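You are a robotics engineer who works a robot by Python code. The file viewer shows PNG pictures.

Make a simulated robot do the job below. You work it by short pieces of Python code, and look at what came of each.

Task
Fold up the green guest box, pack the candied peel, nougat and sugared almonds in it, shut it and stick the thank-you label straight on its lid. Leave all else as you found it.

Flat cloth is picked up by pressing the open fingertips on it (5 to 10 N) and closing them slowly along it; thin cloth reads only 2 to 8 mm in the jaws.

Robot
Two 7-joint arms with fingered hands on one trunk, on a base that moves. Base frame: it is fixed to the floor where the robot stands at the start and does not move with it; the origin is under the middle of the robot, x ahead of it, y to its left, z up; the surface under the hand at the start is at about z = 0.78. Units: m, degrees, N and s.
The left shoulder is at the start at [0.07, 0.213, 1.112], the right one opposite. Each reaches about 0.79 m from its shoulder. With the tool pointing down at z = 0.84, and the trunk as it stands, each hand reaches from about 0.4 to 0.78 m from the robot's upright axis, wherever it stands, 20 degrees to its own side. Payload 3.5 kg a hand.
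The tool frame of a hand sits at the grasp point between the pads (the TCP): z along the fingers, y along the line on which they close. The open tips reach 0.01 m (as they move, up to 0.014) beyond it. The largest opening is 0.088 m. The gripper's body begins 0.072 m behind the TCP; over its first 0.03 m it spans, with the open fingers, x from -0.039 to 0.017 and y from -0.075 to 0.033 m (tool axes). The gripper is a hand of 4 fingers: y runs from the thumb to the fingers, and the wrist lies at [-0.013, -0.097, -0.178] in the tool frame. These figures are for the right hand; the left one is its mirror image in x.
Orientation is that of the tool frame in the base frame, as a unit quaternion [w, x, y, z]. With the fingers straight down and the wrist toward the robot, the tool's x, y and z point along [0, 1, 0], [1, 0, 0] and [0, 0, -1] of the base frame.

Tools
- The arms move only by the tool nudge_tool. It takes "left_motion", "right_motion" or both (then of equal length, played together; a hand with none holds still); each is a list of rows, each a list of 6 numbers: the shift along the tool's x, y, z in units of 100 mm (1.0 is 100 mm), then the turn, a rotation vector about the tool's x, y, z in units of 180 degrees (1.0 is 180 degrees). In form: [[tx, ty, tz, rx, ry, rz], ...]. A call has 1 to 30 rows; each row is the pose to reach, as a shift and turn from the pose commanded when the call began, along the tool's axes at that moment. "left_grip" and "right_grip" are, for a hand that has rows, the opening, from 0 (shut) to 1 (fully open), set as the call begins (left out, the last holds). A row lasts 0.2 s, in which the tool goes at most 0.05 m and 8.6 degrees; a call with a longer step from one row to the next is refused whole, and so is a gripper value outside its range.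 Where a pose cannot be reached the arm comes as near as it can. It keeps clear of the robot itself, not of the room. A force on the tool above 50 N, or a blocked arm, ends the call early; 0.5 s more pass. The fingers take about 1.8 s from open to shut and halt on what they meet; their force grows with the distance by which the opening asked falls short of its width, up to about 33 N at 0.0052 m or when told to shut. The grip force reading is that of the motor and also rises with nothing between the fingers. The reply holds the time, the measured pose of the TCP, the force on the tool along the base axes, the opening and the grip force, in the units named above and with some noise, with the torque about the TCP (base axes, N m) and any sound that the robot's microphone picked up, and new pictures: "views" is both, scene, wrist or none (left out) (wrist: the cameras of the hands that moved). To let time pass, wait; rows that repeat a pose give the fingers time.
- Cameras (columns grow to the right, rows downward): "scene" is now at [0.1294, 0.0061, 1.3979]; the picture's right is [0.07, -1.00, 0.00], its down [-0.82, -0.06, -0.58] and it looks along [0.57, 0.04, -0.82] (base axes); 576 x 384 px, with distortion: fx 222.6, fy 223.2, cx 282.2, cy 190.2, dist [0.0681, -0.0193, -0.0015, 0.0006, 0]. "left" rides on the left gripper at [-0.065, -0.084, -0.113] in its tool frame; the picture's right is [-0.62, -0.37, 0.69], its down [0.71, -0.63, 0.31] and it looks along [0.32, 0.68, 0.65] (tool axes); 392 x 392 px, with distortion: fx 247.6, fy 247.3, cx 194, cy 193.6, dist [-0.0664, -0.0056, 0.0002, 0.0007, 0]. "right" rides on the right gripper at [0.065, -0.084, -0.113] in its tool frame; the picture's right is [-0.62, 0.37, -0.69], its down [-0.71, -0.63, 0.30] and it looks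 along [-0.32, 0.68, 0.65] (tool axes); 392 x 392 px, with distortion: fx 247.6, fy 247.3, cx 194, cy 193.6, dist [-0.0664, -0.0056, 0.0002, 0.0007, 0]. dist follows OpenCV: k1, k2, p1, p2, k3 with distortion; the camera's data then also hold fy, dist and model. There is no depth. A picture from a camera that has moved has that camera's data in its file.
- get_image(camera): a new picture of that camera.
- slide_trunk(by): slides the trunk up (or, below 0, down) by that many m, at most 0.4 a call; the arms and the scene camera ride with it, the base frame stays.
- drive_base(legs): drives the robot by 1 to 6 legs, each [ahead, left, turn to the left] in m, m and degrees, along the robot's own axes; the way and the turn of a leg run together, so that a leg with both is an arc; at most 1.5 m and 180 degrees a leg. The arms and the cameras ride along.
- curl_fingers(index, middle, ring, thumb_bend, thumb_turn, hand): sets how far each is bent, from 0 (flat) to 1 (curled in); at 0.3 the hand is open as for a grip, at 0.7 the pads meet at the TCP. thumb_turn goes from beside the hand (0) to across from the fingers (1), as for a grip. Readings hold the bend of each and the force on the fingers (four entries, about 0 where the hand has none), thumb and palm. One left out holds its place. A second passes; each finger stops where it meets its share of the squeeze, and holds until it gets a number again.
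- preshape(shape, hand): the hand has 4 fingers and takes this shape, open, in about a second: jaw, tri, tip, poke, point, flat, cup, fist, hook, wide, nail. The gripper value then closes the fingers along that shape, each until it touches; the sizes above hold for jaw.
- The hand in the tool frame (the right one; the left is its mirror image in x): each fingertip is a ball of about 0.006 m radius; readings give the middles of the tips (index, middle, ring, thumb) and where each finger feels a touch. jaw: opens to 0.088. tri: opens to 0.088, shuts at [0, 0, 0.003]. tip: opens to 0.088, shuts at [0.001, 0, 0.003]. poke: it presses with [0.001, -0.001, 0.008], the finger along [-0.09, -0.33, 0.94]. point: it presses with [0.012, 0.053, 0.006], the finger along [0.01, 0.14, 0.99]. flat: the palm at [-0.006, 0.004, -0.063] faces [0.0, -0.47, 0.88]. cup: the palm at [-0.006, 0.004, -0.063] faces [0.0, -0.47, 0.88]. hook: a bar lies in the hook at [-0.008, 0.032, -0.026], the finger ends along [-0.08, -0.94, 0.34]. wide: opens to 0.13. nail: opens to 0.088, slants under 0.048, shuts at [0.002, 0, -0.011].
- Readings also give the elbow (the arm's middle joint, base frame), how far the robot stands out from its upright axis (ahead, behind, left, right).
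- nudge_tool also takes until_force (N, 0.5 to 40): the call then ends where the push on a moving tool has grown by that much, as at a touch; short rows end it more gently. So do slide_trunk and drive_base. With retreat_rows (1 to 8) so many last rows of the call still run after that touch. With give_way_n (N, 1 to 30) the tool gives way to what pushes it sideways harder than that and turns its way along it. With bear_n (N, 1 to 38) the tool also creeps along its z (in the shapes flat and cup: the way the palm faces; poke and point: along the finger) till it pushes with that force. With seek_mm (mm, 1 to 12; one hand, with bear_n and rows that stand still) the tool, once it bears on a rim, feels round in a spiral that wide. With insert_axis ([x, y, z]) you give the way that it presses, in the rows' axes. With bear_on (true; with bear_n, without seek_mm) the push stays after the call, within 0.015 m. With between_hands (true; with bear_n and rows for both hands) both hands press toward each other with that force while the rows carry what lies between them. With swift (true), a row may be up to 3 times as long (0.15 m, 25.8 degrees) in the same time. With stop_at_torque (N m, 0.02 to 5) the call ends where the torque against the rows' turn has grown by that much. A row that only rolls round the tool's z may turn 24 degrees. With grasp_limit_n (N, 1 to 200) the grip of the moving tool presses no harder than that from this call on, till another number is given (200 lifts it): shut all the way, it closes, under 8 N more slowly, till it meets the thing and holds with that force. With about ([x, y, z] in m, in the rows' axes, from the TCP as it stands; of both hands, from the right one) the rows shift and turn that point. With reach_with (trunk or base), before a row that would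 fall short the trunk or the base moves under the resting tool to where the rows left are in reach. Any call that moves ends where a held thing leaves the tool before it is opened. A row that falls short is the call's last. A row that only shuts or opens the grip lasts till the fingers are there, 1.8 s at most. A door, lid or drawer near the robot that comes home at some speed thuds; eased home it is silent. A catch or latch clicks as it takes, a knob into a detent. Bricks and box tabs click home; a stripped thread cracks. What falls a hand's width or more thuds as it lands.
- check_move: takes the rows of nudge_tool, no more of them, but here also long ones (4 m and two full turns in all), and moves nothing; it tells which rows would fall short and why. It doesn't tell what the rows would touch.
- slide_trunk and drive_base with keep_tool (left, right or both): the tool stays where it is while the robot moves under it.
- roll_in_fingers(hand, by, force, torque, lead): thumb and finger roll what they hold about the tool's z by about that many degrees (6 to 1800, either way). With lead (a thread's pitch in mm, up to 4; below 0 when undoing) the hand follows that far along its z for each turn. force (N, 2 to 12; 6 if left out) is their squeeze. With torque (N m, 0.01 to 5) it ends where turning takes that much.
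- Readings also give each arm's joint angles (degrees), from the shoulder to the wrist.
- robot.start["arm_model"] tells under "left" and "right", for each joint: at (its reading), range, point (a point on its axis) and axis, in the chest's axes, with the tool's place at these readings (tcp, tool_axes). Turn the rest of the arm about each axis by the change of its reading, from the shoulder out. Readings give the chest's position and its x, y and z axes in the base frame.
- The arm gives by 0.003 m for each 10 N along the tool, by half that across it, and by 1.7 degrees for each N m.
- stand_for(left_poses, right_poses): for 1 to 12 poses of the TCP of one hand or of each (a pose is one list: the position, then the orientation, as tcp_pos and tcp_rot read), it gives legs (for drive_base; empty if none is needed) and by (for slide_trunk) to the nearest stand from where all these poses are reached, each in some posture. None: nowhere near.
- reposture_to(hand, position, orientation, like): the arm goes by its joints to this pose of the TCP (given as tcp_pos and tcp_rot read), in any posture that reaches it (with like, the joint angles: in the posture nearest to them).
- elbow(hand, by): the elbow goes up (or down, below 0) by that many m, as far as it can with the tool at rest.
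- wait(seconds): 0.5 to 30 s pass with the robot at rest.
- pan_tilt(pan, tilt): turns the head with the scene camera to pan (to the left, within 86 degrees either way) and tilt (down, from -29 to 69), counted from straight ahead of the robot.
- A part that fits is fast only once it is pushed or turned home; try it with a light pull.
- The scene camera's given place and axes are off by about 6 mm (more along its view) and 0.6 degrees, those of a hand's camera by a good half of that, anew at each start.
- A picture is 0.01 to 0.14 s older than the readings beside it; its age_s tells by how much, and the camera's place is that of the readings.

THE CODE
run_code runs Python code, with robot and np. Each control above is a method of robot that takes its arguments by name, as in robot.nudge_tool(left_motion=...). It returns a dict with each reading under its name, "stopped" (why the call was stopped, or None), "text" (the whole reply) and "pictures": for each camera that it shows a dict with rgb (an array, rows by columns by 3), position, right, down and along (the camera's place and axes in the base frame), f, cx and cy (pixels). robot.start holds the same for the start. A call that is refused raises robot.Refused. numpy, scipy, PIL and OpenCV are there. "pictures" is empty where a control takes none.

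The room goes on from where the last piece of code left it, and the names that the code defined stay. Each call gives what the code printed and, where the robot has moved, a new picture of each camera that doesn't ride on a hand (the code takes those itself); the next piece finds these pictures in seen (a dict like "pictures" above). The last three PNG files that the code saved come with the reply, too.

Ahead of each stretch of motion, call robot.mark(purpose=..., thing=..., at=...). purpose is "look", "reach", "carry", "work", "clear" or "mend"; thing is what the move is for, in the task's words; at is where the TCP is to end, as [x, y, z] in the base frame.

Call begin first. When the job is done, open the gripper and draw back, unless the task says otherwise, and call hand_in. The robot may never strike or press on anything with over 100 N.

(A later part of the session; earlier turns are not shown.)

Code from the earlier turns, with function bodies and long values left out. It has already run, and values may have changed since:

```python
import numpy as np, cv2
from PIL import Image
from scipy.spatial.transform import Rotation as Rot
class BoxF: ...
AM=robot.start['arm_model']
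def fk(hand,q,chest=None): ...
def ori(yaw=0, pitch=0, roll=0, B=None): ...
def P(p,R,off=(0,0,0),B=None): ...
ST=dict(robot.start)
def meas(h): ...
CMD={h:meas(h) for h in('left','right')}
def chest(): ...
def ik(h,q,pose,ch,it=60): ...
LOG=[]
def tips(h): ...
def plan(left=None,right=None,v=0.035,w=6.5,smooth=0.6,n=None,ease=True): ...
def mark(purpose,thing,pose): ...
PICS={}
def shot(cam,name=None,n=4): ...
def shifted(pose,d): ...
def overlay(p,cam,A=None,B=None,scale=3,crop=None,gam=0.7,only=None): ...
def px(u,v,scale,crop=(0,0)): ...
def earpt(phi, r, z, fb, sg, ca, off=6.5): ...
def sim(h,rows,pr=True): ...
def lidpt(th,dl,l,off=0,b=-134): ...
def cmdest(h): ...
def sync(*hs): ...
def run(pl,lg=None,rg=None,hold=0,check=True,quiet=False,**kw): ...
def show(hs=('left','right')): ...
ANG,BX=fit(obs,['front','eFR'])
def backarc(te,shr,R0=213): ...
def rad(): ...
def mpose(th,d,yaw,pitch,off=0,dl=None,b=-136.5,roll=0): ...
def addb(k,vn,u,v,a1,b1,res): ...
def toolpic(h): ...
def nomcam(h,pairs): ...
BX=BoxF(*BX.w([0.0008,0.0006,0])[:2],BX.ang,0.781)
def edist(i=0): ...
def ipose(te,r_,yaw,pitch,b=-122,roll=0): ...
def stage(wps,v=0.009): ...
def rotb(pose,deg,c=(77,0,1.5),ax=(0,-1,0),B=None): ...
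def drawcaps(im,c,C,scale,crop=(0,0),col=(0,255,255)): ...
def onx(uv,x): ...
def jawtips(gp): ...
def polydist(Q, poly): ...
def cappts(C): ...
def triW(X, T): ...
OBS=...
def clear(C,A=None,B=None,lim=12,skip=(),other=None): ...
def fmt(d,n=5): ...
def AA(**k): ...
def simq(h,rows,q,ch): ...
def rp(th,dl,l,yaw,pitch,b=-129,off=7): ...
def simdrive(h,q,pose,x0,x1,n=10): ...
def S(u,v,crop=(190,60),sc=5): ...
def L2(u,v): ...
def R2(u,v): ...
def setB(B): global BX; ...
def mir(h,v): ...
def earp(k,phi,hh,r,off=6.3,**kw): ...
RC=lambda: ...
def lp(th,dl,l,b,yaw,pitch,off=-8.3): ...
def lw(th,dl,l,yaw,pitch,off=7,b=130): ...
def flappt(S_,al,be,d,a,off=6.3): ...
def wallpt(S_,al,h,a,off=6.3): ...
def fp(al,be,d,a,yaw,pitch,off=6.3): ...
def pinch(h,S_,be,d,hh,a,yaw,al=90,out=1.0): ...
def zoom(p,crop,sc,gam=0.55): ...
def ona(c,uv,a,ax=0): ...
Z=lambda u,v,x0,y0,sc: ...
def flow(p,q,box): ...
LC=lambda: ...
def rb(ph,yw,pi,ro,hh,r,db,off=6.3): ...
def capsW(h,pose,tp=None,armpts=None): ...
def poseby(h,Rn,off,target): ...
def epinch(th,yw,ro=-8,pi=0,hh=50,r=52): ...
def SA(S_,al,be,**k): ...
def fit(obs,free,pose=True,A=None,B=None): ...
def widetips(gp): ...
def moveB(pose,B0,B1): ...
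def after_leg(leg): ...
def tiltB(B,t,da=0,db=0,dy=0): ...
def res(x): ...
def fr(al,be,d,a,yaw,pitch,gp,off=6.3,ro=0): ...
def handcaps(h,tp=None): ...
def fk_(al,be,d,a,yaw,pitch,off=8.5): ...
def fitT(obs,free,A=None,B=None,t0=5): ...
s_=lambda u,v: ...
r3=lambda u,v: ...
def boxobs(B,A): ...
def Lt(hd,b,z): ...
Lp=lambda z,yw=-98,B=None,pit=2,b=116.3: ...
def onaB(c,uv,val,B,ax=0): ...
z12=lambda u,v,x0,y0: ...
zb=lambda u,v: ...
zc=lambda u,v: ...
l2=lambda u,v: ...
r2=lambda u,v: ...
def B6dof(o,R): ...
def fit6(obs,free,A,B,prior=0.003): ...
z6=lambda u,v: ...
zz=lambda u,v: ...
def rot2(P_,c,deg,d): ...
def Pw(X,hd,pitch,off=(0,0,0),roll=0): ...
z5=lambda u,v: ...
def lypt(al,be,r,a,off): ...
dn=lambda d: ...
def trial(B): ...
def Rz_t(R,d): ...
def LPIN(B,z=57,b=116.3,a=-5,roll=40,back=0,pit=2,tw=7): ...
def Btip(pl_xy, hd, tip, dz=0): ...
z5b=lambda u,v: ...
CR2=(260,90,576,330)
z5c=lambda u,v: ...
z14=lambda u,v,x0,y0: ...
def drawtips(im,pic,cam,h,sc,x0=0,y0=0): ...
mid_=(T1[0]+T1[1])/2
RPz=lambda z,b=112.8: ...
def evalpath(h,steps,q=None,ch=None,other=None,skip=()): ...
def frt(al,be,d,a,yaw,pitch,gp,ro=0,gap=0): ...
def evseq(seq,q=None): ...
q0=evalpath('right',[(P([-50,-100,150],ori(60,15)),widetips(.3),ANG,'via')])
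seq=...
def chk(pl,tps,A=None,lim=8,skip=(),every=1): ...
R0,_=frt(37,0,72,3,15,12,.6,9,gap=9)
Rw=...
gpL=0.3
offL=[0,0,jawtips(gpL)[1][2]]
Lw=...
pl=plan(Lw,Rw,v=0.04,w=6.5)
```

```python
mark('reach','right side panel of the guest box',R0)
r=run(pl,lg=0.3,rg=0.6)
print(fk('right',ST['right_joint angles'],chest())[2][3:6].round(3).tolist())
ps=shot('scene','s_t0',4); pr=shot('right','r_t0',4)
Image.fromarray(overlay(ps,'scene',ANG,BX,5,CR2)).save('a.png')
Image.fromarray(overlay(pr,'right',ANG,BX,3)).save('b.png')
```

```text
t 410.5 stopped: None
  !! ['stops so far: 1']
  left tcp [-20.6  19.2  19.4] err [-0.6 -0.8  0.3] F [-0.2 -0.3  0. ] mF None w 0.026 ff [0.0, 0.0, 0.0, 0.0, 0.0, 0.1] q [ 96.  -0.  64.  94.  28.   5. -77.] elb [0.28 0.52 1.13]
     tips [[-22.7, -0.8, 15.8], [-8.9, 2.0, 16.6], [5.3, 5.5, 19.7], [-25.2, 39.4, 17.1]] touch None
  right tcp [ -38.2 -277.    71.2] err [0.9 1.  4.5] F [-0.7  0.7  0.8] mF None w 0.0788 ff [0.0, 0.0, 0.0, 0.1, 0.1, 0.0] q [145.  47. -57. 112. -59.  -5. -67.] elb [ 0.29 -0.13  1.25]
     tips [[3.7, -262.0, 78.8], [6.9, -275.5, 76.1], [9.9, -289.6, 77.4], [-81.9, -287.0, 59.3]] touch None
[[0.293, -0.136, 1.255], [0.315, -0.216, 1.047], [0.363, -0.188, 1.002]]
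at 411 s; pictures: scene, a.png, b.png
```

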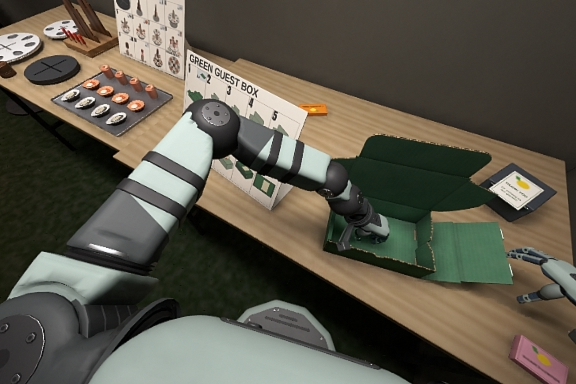

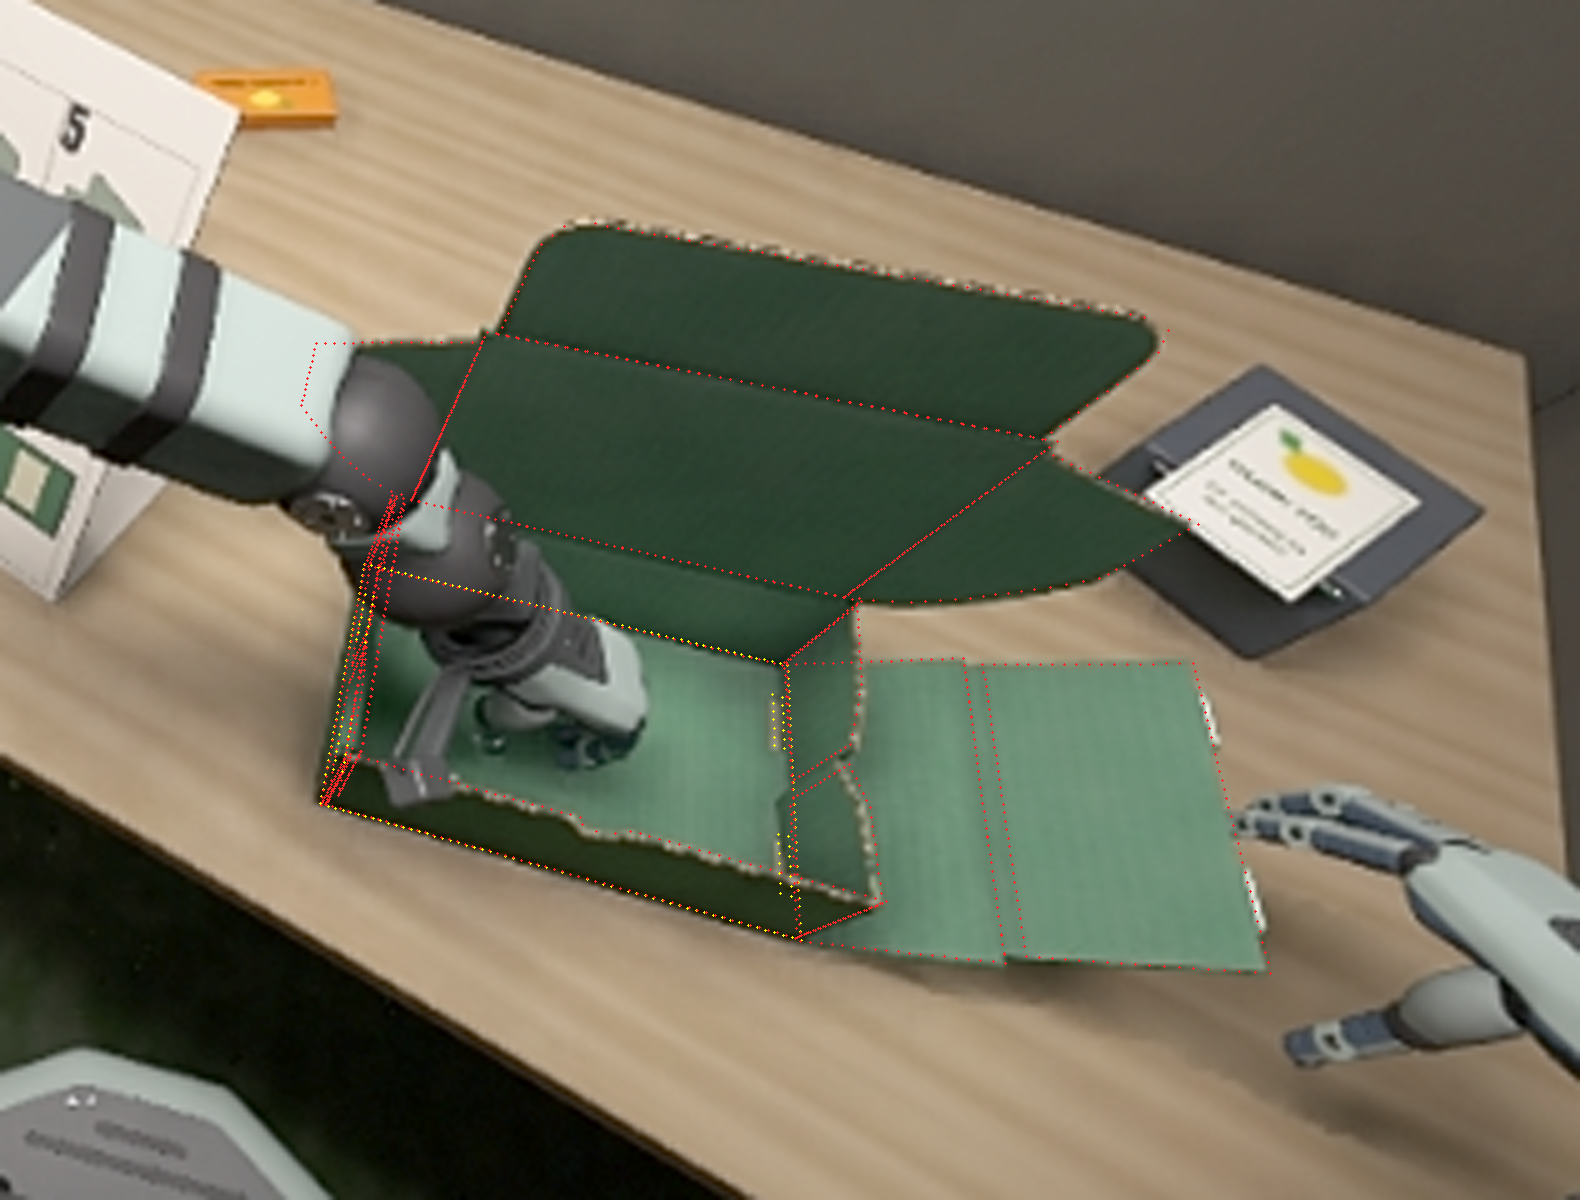

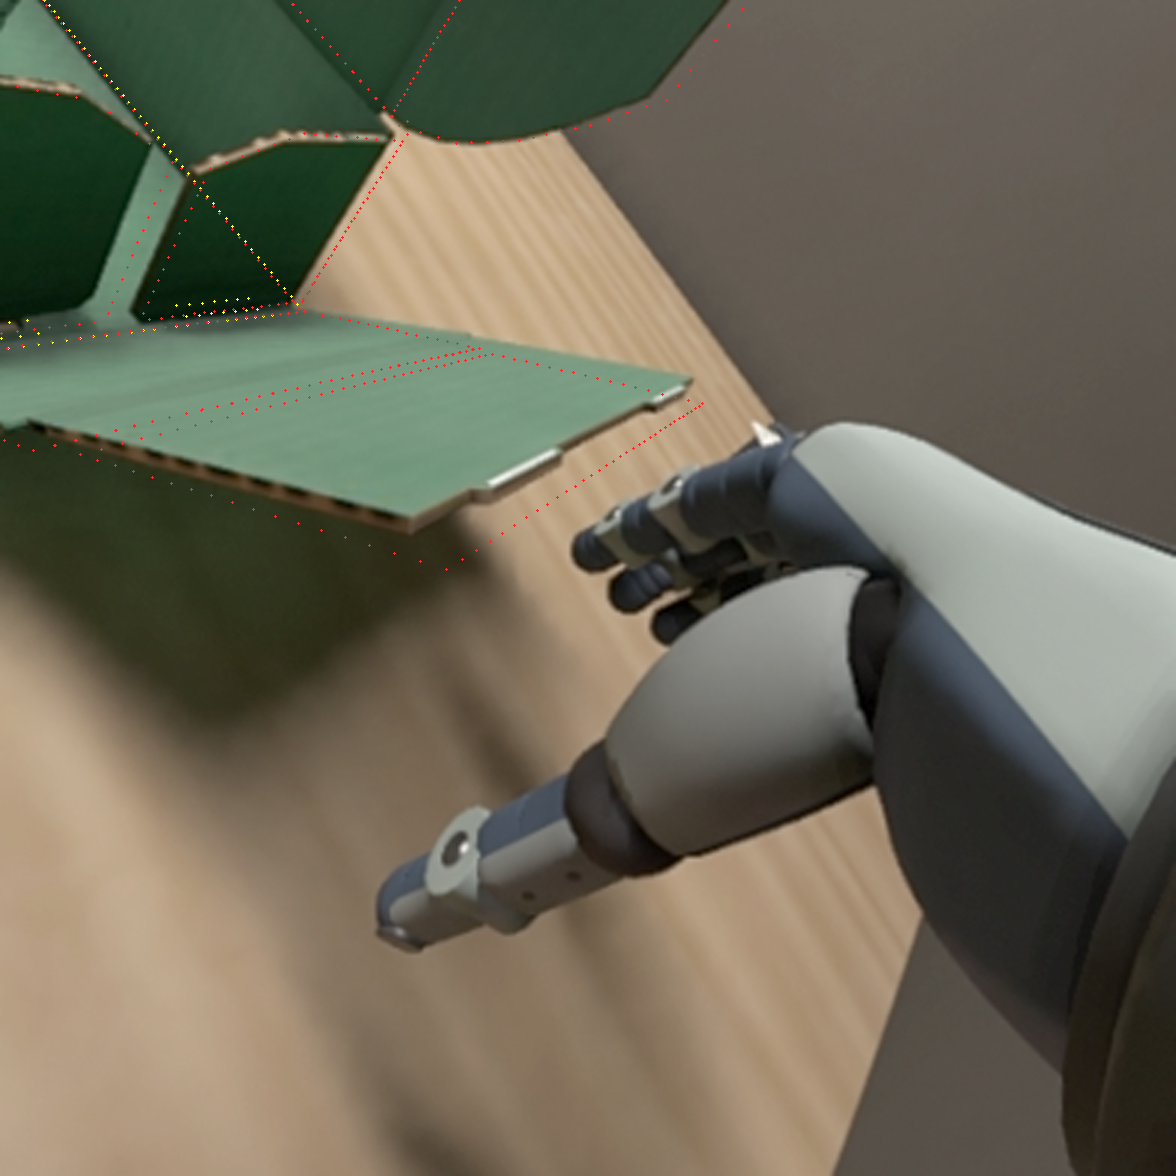

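```python
LP=P([-20,20,4.8],ori(-78,0),offL)
seq=[(40,0,72,3,15,12,.6,9),(50,2,70,0,28,12,.6,9),(62,5,67,-5,45,13,.68,7),(76,10,62,-10,64,20,.68,3),(89,14,60,-10,78,26,.68,0)]
Rw=[frt(*p)[0] for p in seq]
plR=plan(None,Rw,v=0.018,w=6.0)['right']
plL=[P([-20,20,z],ori(-78,0),offL) for z in (9,6,4.8)]
plR=[CMD['right']]+plR
pl={'left':plL+[LP]*(len(plR)-3),'right':plR}
print(len(plR))
mark('work','right side panel of the guest box',Rw[-1])
r=run(pl,rg=0.68)
ps=shot('scene','s_t1',4); pr=shot('right','r_t1',4)
A=SA('R',90,12)
Image.fromarray(overlay(ps,'scene',A,BX,5,CR2)).save('a.png')
Image.fromarray(overlay(pr,'right',A,BX,3)).save('b.png')
```

```text
15
t 414.0 stopped: None
  !! ['stops so far: 1']
  left tcp [-18.8  18.1  16. ] err [ 1.2 -1.9  6.1] F [-0.6  0.1  4.2] mF None w 0.0249 ff [0.9, 0.3, 0.1, 0.1, 0.0, 0.1] q [ 95.  -0.  64.  94.  27.   5. -78.] elb [0.29 0.52 1.13]
     tips [[-20.3, 0.1, 12.2], [-6.5, 3.0, 13.3], [7.1, 4.5, 16.4], [-21.7, 32.9, 13.9]] touch [[-22.0, -1.0, 5.7], None, None, None]
  right tcp [ -13.7 -163.3  127.2] err [ 0.9 -2.8  0.6] F [ 0.6 -3.7 -2.4] mF None w 0.0813 ff [1.7, 0.1, 0.0, 0.1, 0.0, 0.0] q [136.  48. -31.  94. -69. -48. -83.] elb [ 0.32 -0.12  1.23]
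     tips [[-11.3, -117.9, 145.2], [5.0, -119.2, 145.1], [18.3, -124.0, 149.0], [-23.5, -207.2, 104.9]] touch [[-13.8, -110.8, 144.8], None, None, None]
at 414 s; pictures: scene, a.png, b.png
```

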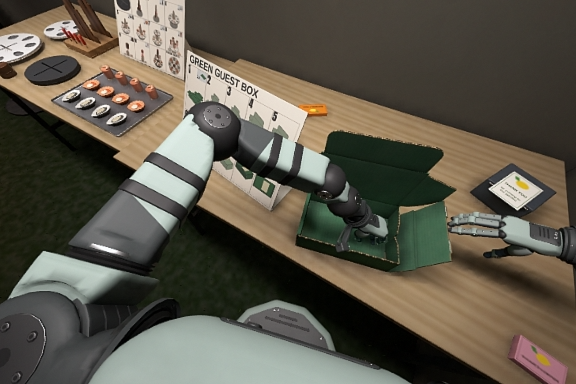

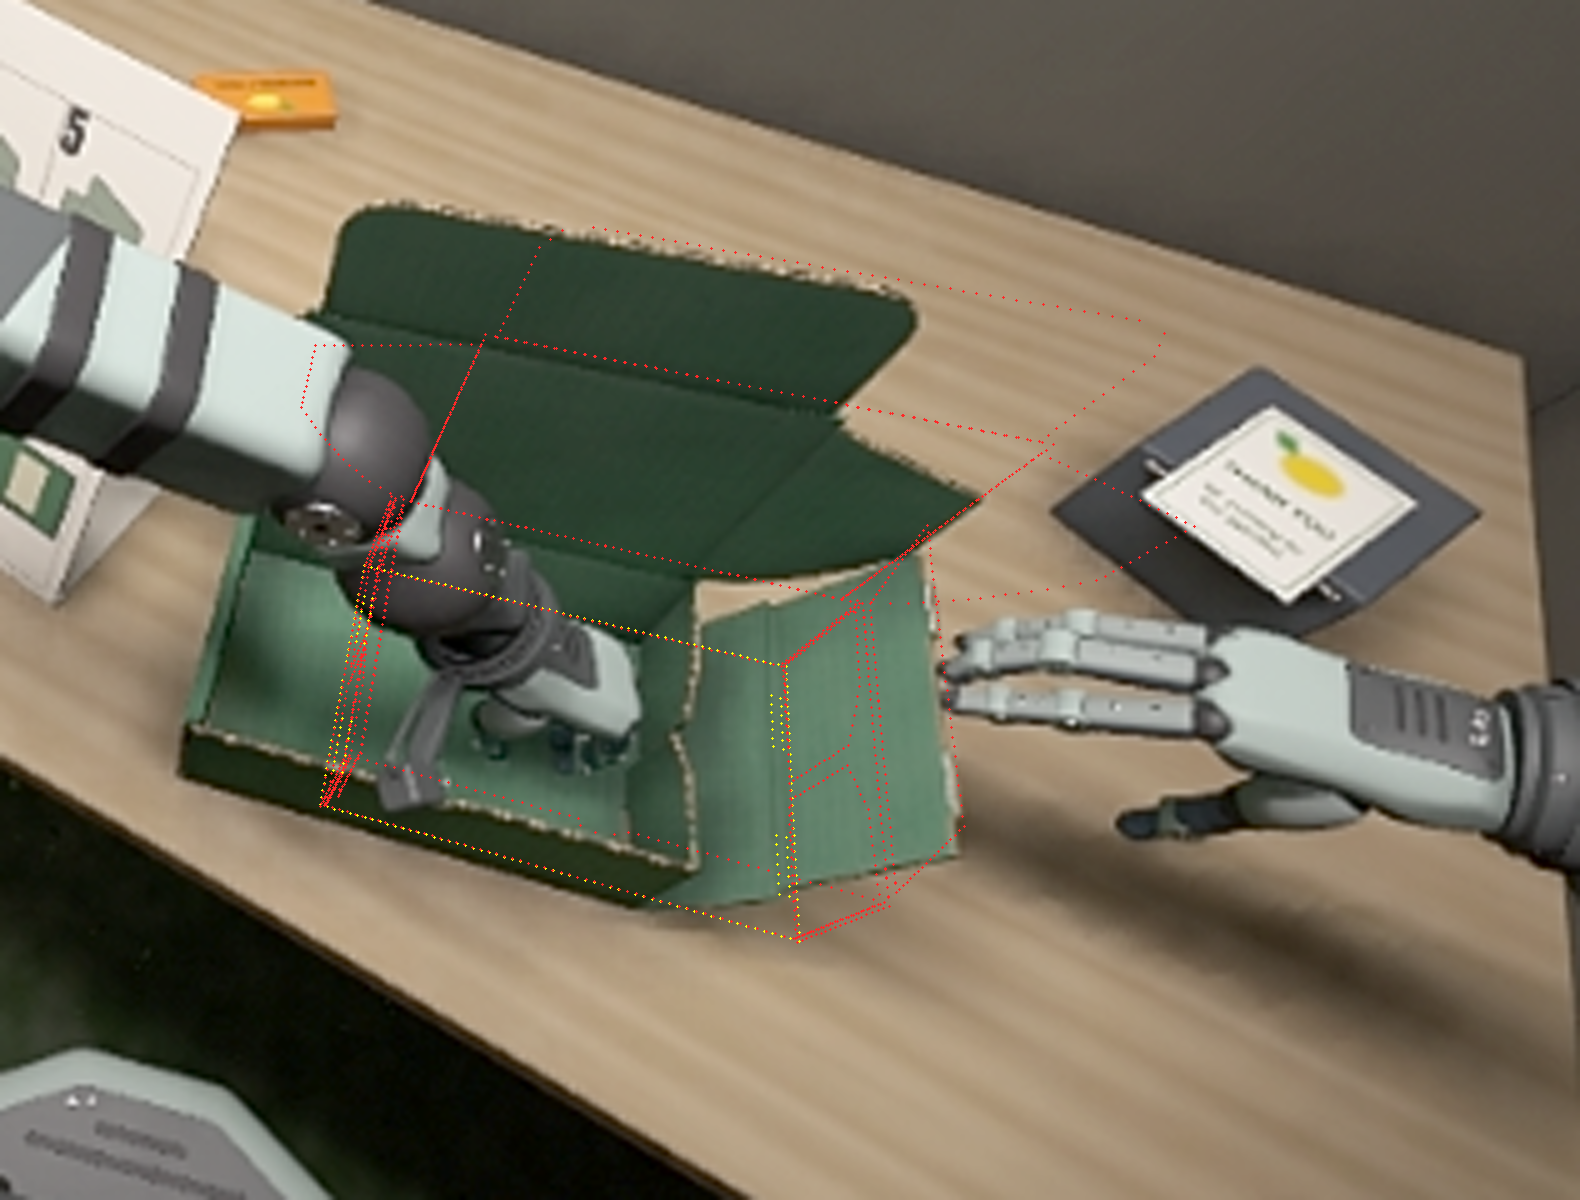

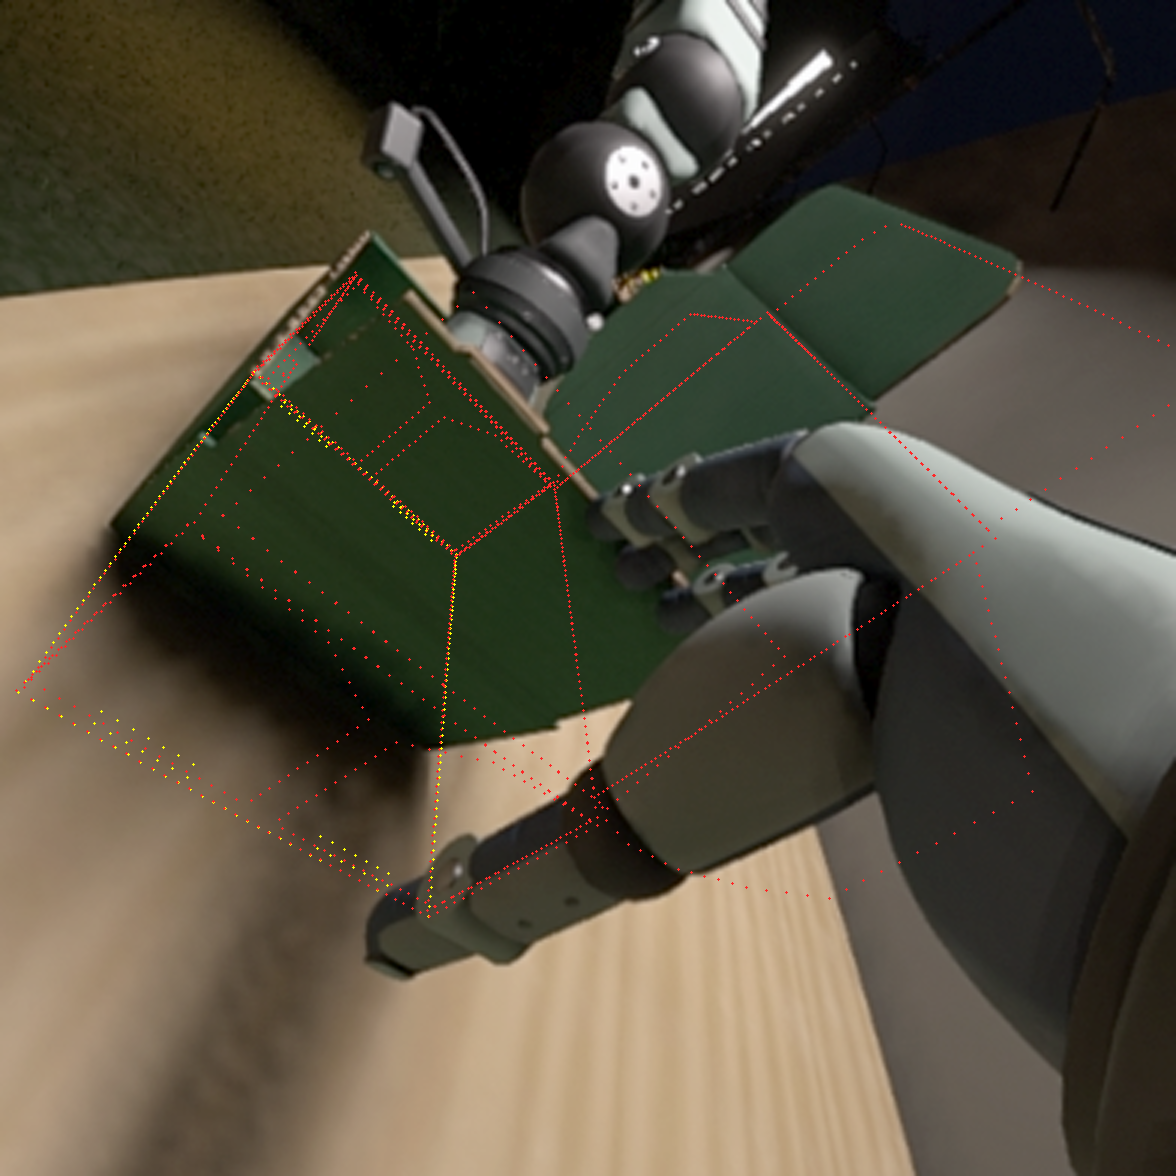

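```python
ps=PICS['s_t1']; pr=PICS['r_t1']; pl_=shot('left','l_t1',4)
obs=[(ps,'scene','base',(-77,120,0),z5c(178,772)),(ps,'scene','front',(-155,-117.5,0),z5c(697,868)),(ps,'scene','front',(-155,117.5,0),z5c(190,728)),(ps,'scene','base',(-77,-120,0),z5c(637,906)),
(ps,'scene','s2R',(-70.5,-281),z5c(960,852)),(ps,'scene','s2R',(70.5,-281),z5c(920,556)),(ps,'scene','sideR',(77.5,-198),z5c(770,603)),
(ps,'scene','wingR',(274,-179),z5c(985,497)),(ps,'scene','lid',(305,109),z5c(310,312)),(ps,'scene','lid',(305,-109),z5c(845,412)),(ps,'scene','back',(156,-117.5),z5c(697,577)),
(pr,'right','base',(-77.5,-121,0),r3(111,523)),(pr,'right','base',(77.5,-121,0),r3(428,749)),(pr,'right','sideR',(77.5,-198,0),r3(557,728)),(pr,'right','s2R',(-70.5,-281,0),r3(408,292)),(pr,'right','sideL',(-77.5,198,0),r3(372,232)),(pr,'right','lid',(305,-109),r3(874,408))]
A=dict(ANG); A['sideR']=65
Af,Bf=fit(obs,['sideR','s1R','lid'],True,A,BoxF(0.42,0.26,14))
print(Bf.o,Bf.ang)
A6,B6=fit6(obs,['sideR','s1R','lid'],Af,Bf); print(Rot.from_matrix(Bf.R.T@B6.R).as_rotvec(degrees=True))
print(boxobs(Bf,Af), OBS['card'])
print(fmt(clear(LC(),Af,Bf,15),10))
Image.fromarray(overlay(ps,'scene',Af,Bf,5,CR2)).save('a.png')
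Image.fromarray(overlay(pl_,'left',Af,Bf,3)).save('b.png')
Image.fromarray(zoom(pr,(170,50,300,140),9,0.6)).save('c.png')
print(LOG[-1]['text'][:900])
```

```text
fit {'sideR': 65.8, 's1R': 3.5, 'lid': 3.4} dpose [-11.1   1.1  -0.5] res [0.5 0.6 0.5 1.1 2.3 0.7 1.5 0.5 1.  1.1 0.5 2.  1.3 0.5 1.5 0.4 0.5]
[0.40896559 0.258426   0.78      ] 13.514494271798144
fit {'sideR': 64.7, 's1R': 4.3, 'lid': 3.3} o [0.4087 0.2583 0.7813] res [0.6 0.4 0.5 0.8 1.1 0.7 0.7 0.2 1.2 0.6 0.7 1.3 0.6 0.4 0.7 0.2 1. ]
[-0.19149817 -0.05825098  0.05345815]
{('wingL', 'card'): 3.7} [(0.359, 0.472, 0.781), (0.5, 0.438, 1.05), (0.6, 0.86, 1.05), (0.459, 0.894, 0.781)]
base/idx3:4 table/idx3:5 base/mid3:5 base/th3:6 table/mid3:6 table/th3:7 base/ring3:8 table/ring3:9 base/idx2:15
time_s: 414.0
left_tcp_pos: [0.4113, 0.1981, 0.796]
left_tcp_rot: [0.005, 0.975, 0.224, 0.001]
left_ft_force: [-0.6, -0.1, 4.2]
left_ft_torque: [0.03, 0.03, -0.01]
left_grip_width: 0.0249
left_gripper_force: 0.0
left_shape: jaw
left_bend: [0.6, 0.59, 0.58, 0.59, 1.0]
left_finger forces: [0.9, 0.3, 0.1, 0.1, 0.0, 0.1]
left_fingertips: [[-0.0051, 0.0173, 0.004], [0.009, 0.0173, 0.0029], [0.0226, 0.0186, -0.0002], [0.0001, -0.0151, 0.0019]]
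left_touch: [[-0.007, 0.018, 0.0105], -, -, -]
left_joint angles: [94.8, -0.1, 63.6, 93.5, 26.7, 5.4, -77.6]
left_elbow: [0.2857, 0.5225, 1.1263]
right_tcp_pos: [0.4608, 0.0235, 0.9072]
right_tcp_rot: [-0.004, -0.016, 0.976, 0.219]
right_ft_force: [1.5, -3.4, -2.4]
right_ft_torque: [0.09, 0.03, 0.04]
right_grip_width: 0.0813
right_gripper_force: 0.1
right_shape: wide
right_bend: [0.31, 0.3, 0.3, 0.35, 0.97]
right_finger forces: [1.7, 0.1, 0.0, 0.1, 0.0,
at 414 s; pictures: a.png, b.png, c.png
```

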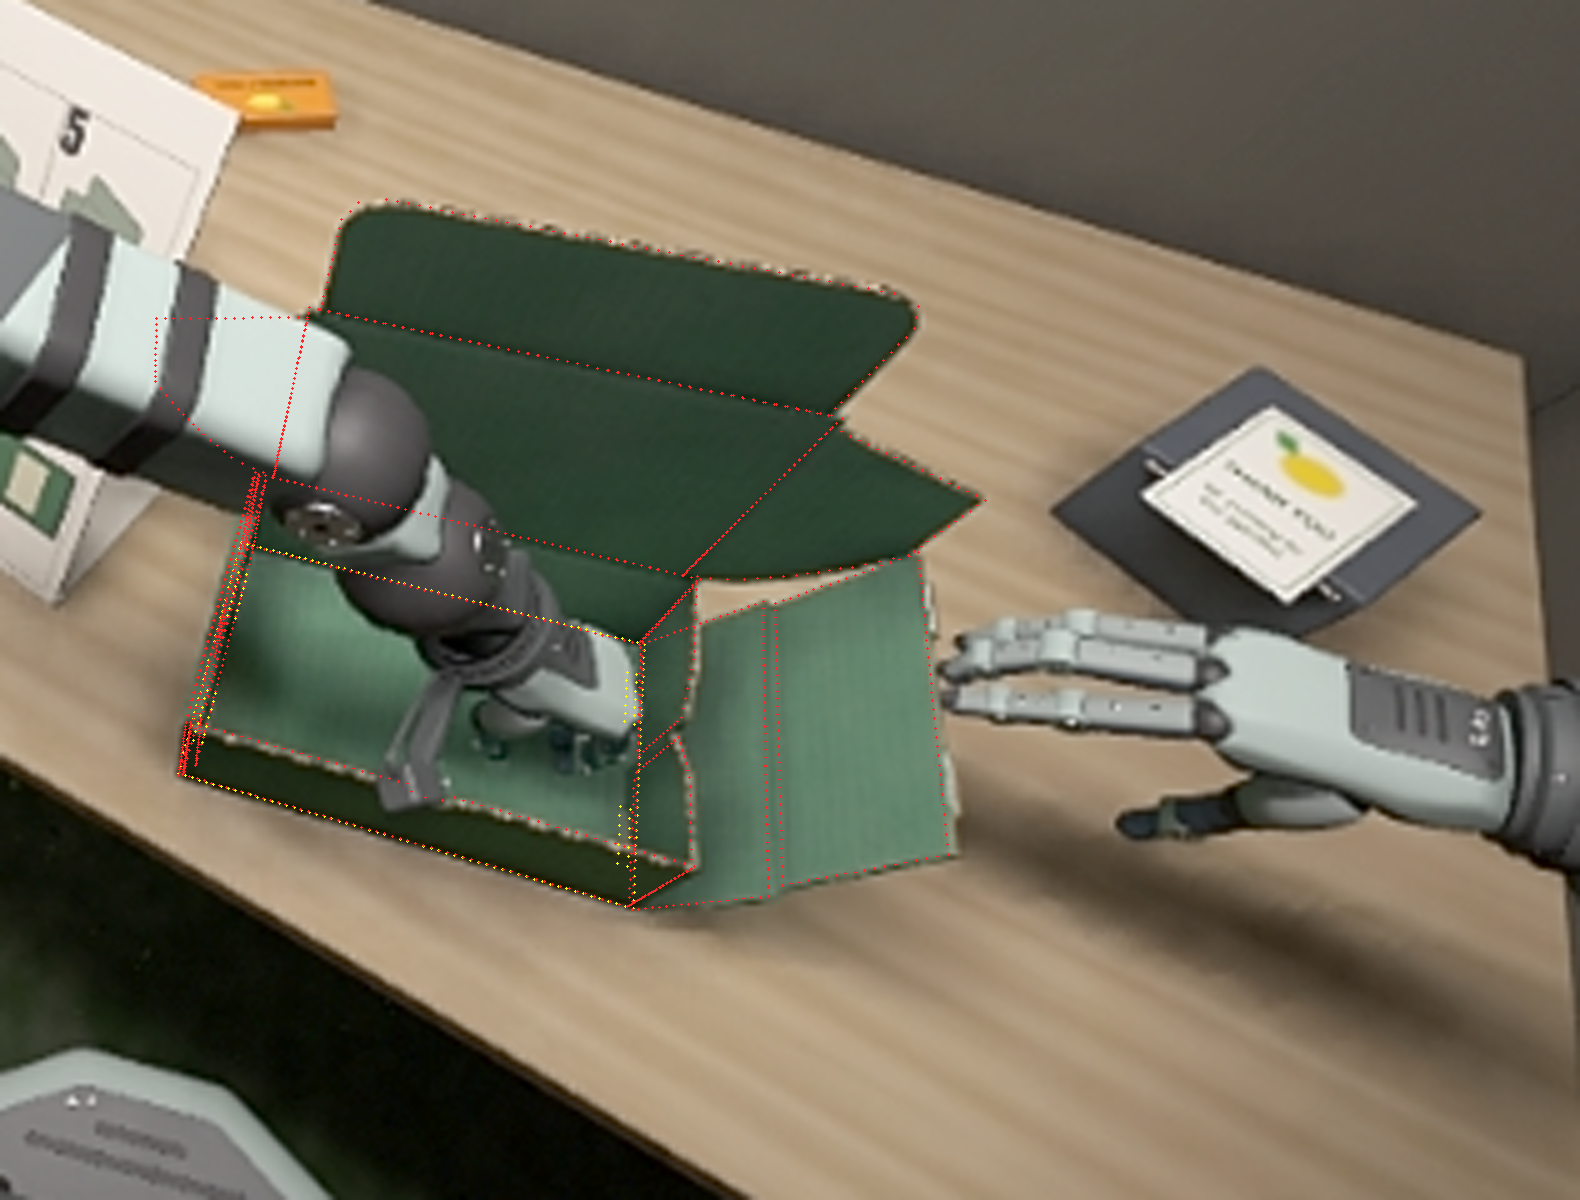

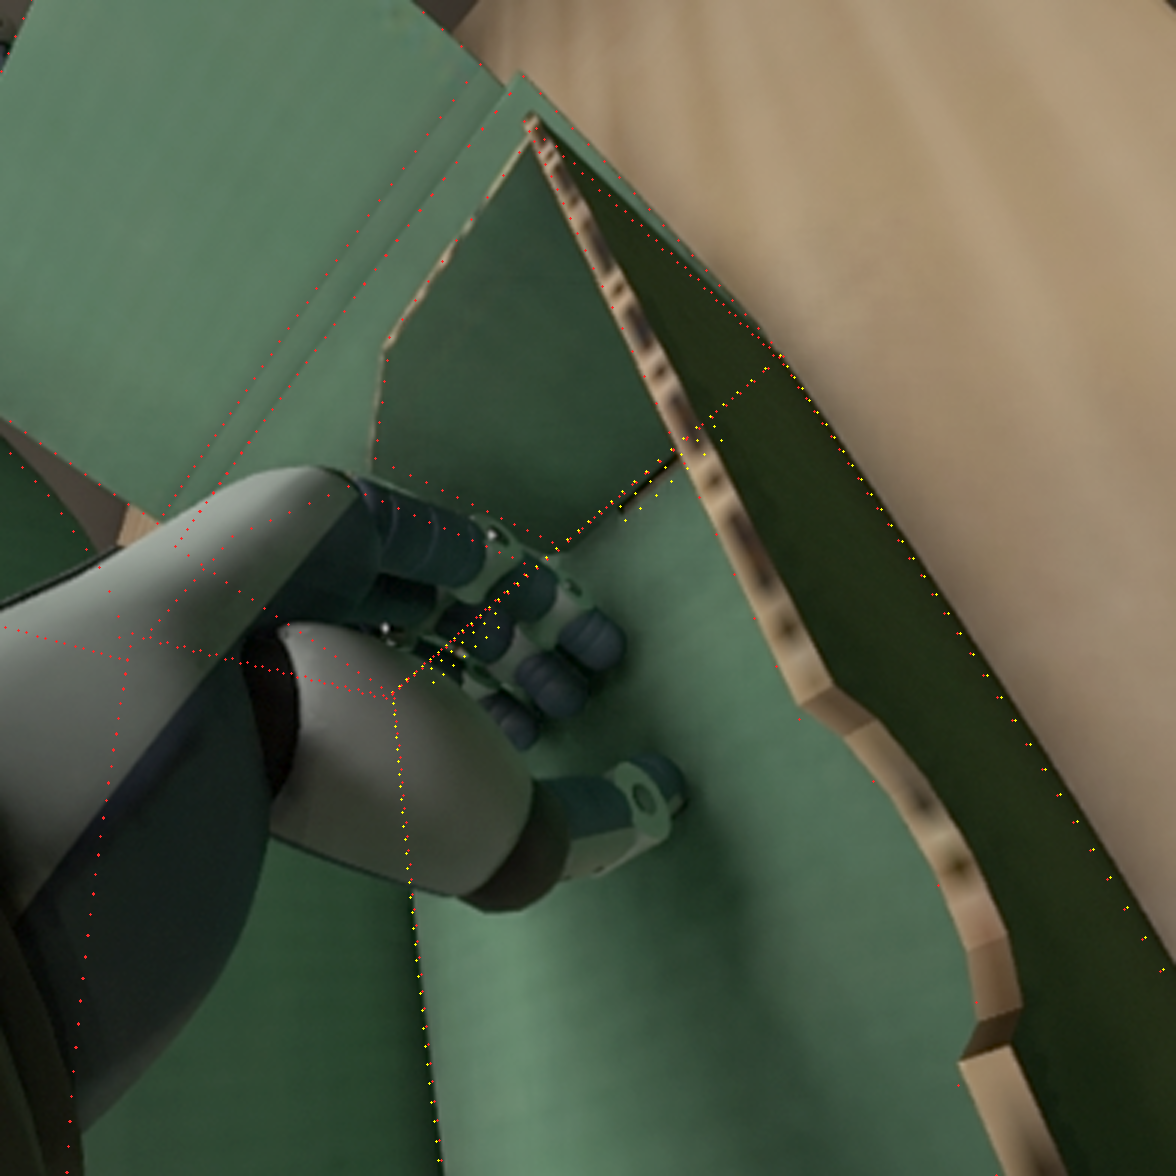

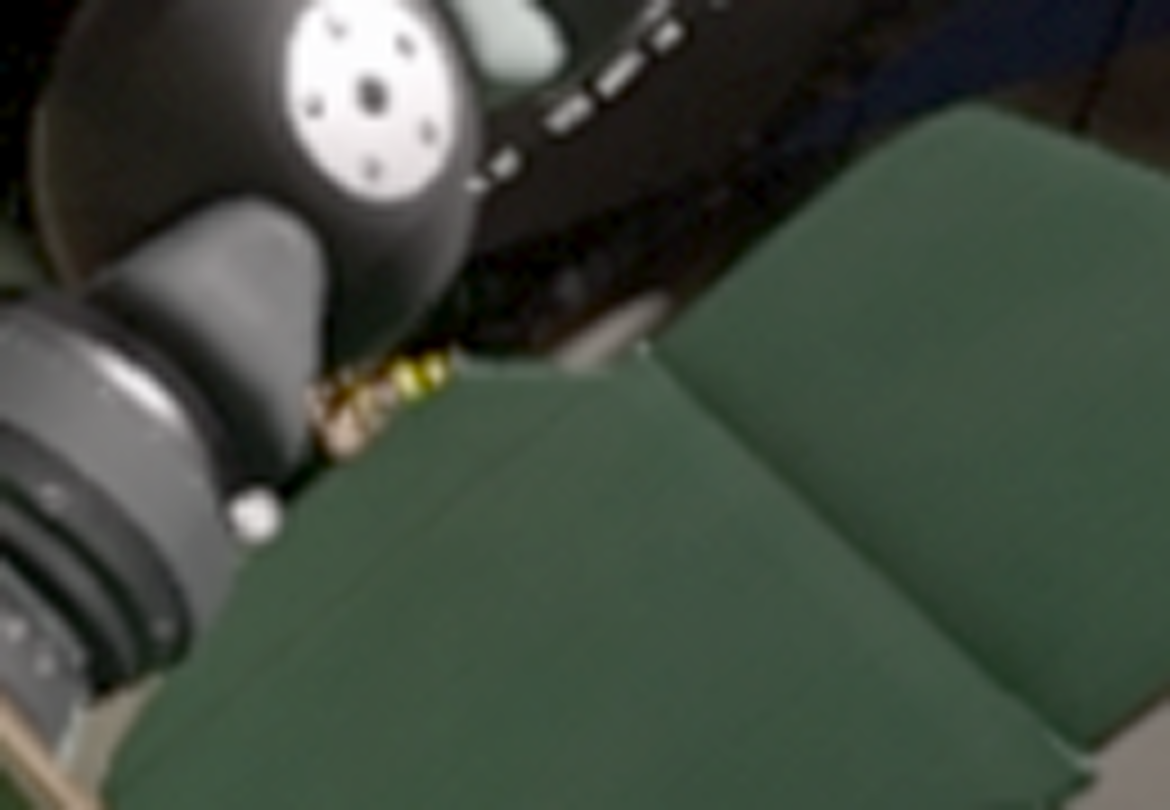

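```python
print([(l['time_s'],l['chest position'][2]) for l in LOG[-4:]])
setB(BoxF(Bf.o[0],Bf.o[1],Bf.ang)); ANG.update(Af)
Rb=frt(50,0,66,-8,70,34,.68,0)[0]
Rm=frt(58,1,66,-8,74,30,.68,0)[0]
Lw=[P([-14,-50,22],ori(-78,0),offL),P([-18,18,22],ori(-74,0),offL),P([-18,22,11],ori(-74,0),offL)]
print(BX.b(CMD['left'][0])*1000,BX.b(CMD['right'][0])*1000,BX.b(Rb[0])*1000)
plR=plan(None,[Rm,Rb],n=4)['right']; plL=plan(Lw,None,v=0.03)['left']
pl={'left':[CMD['left']]*2+plL,'right':plR+[Rb]*(len(plL)-2)}
chk(pl,{'left':jawtips(.3),'right':widetips(.68)},lambda i:SA('R',max(50,66-4*(i+1)),1),lim=10)
```

```text
[(404.3, 1.1174), (406.2, 1.1165), (410.5, 1.1146), (414.0, 1.1172)]
[-13.08118168 -57.34473376   9.9       ] [  -5.45186199 -237.78468628  126.55778732] [ -17.83356575 -266.37287136   84.6049824 ]
0  l e0.000 mg22 r e0.000 mg14 y-0.193 | l: base/mid3:-3 base/idx3:-3 base/th3:-3 table/mid3:-2 || r: s2R/idx3:-4 s2R/mid3:-2 s2R/ring3:2 s2R/idx2:4
1  l e0.000 mg22 r e0.000 mg14 y-0.206 | l: base/mid3:-3 base/idx3:-3 base/th3:-3 table/mid3:-2 || r: s2R/idx3:-0 s2R/idx2:0 s2R/mid3:2 s2R/mid2:4
2  l e0.000 mg23 r e0.000 mg13 y-0.218 | l: base/mid3:7 base/idx3:8 base/th3:8 table/mid3:8 || r: s2R/idx2:3 s2R/idx3:4 s2R/mid2:7 s2R/mid3:8
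3  l e0.000 mg27 r e0.000 mg13 y-0.225 | l:  || r: s2R/idx2:1 s2R/idx3:2 s2R/mid2:6 s2R/mid3:6
4  l e0.000 mg32 r e0.000 mg13 y-0.225 | l:  || r: s2R/idx2:1 s2R/idx3:2 s2R/mid2:6 s2R/mid3:6
5  l e0.000 mg35 r e0.000 mg13 y-0.225 | l:  || r: s2R/idx2:1 s2R/idx3:2 s2R/mid2:6 s2R/mid3:6
6  l e0.000 mg36 r e0.000 mg13 y-0.225 | l: base/mid3:3 base/idx3:3 base/th3:3 table/mid3:4 || r: s2R/idx2:1 s2R/idx3:2 s2R/mid2:6 s2R/mid3:6
at 414 s; pictures: none, as the robot has not moved
```

```python
Rb=frt(51,0,67,-8,66,30,.68,0)[0]; Rm=frt(58,1,66,-8,72,28,.68,0)[0]
plR=plan(None,[Rm,Rb],n=4)['right']
pl={'left':[CMD['left']]*2+plL,'right':plR+[Rb]*(len(plL)-2)}
mark('mend','green guest box',Lw[-1])
r=run(pl)
L0=CMD['left']
rows=[L0]*4+[shifted(L0,[0,-d,0]) for d in np.r_[4,10,18,27,36,45,54,62,67,70]]+[shifted(L0,[0,-70,0])]*2
mark('mend','green guest box',rows[-1])
r=run({'left':rows},bear_n=14,bear_on=True)
show(['right'])
ps=shot('scene','s_t2',4); pr=shot('right','r_t2',4)
Bn=BoxF(*BX.w([0,-0.07,0])[:2],BX.ang); A=SA('R',72,2)
Image.fromarray(overlay(ps,'scene',A,Bn,5,CR2)).save('a.png')
Image.fromarray(overlay(pr,'right',A,Bn,3)).save('b.png')
```

```text
t 416.0 stopped: None
  !! ['stops so far: 1']
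  left tcp [-19.5  23.4  15.8] err [-1.5  1.4 -0.3] F [-0.2 -0.5 -0.6] mF None w 0.026 ff [0.0, 0.1, 0.0, 0.1, 0.0, 0.1] q [ 97.  14.  60. 108.  25.  10. -79.] elb [0.26 0.59 1.14]
     tips [[-18.8, 3.5, 11.8], [-6.1, 7.2, 11.5], [7.3, 11.6, 16.0], [-24.6, 42.3, 13.9]] touch None
  right tcp [ -21.2 -266.5   90.5] err [ 0.2 -0.4  0.5] F [-0.8 -0.4 -0.4] mF None w 0.0826 ff [0.1, 0.1, 0.0, 0.0, 0.1, 0.0] q [134.  57. -36.  95. -70. -41. -87.] elb [ 0.3  -0.16  1.2 ]
     tips [[-7.6, -224.6, 113.0], [6.1, -229.0, 112.5], [17.3, -236.0, 115.5], [-38.9, -306.8, 64.9]] touch None
t 419.8 stopped: None
  !! ['stops so far: 1']
  left tcp [-18.5 -49.3  13.4] err [0.3 0.1 3.2] F [ 2.1  0.4 10.8] mF [ 1.38  2.78 12.61] w 0.0279 ff [7.6, 2.0, 0.1, 0.0, 1.2, 0.0] q [ 96.   1.  63.  97.  26.   9. -74.] elb [0.28 0.53 1.13]
     tips [[-17.2, -71.5, 9.7], [-3.6, -65.9, 10.1], [8.3, -62.0, 13.3], [-25.9, -33.5, 11.2]] touch [[-19.7, -74.2, 3.0], [-7.5, -66.2, 3.1], None, [-29.8, -31.7, 3.3]]
t 419.8 stopped: None
  !! ['stops so far: 1']
  right tcp [ -21.7 -266.3   90.8] err [-0.3 -0.2  0.8] F [-0.5  1.4  0.1] mF [-0.24 -0.37  0.05] w 0.0836 ff [0.1, 0.0, 0.0, 0.0, 0.0, 0.0] q [134.  57. -36.  95. -70. -41. -87.] elb [ 0.3  -0.16  1.2 ]
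     tips [[-7.8, -223.9, 113.0], [5.6, -228.7, 112.9], [16.8, -235.8, 115.8], [-39.3, -306.6, 65.2]] touch None
at 420 s; pictures: scene, a.png, b.png
```

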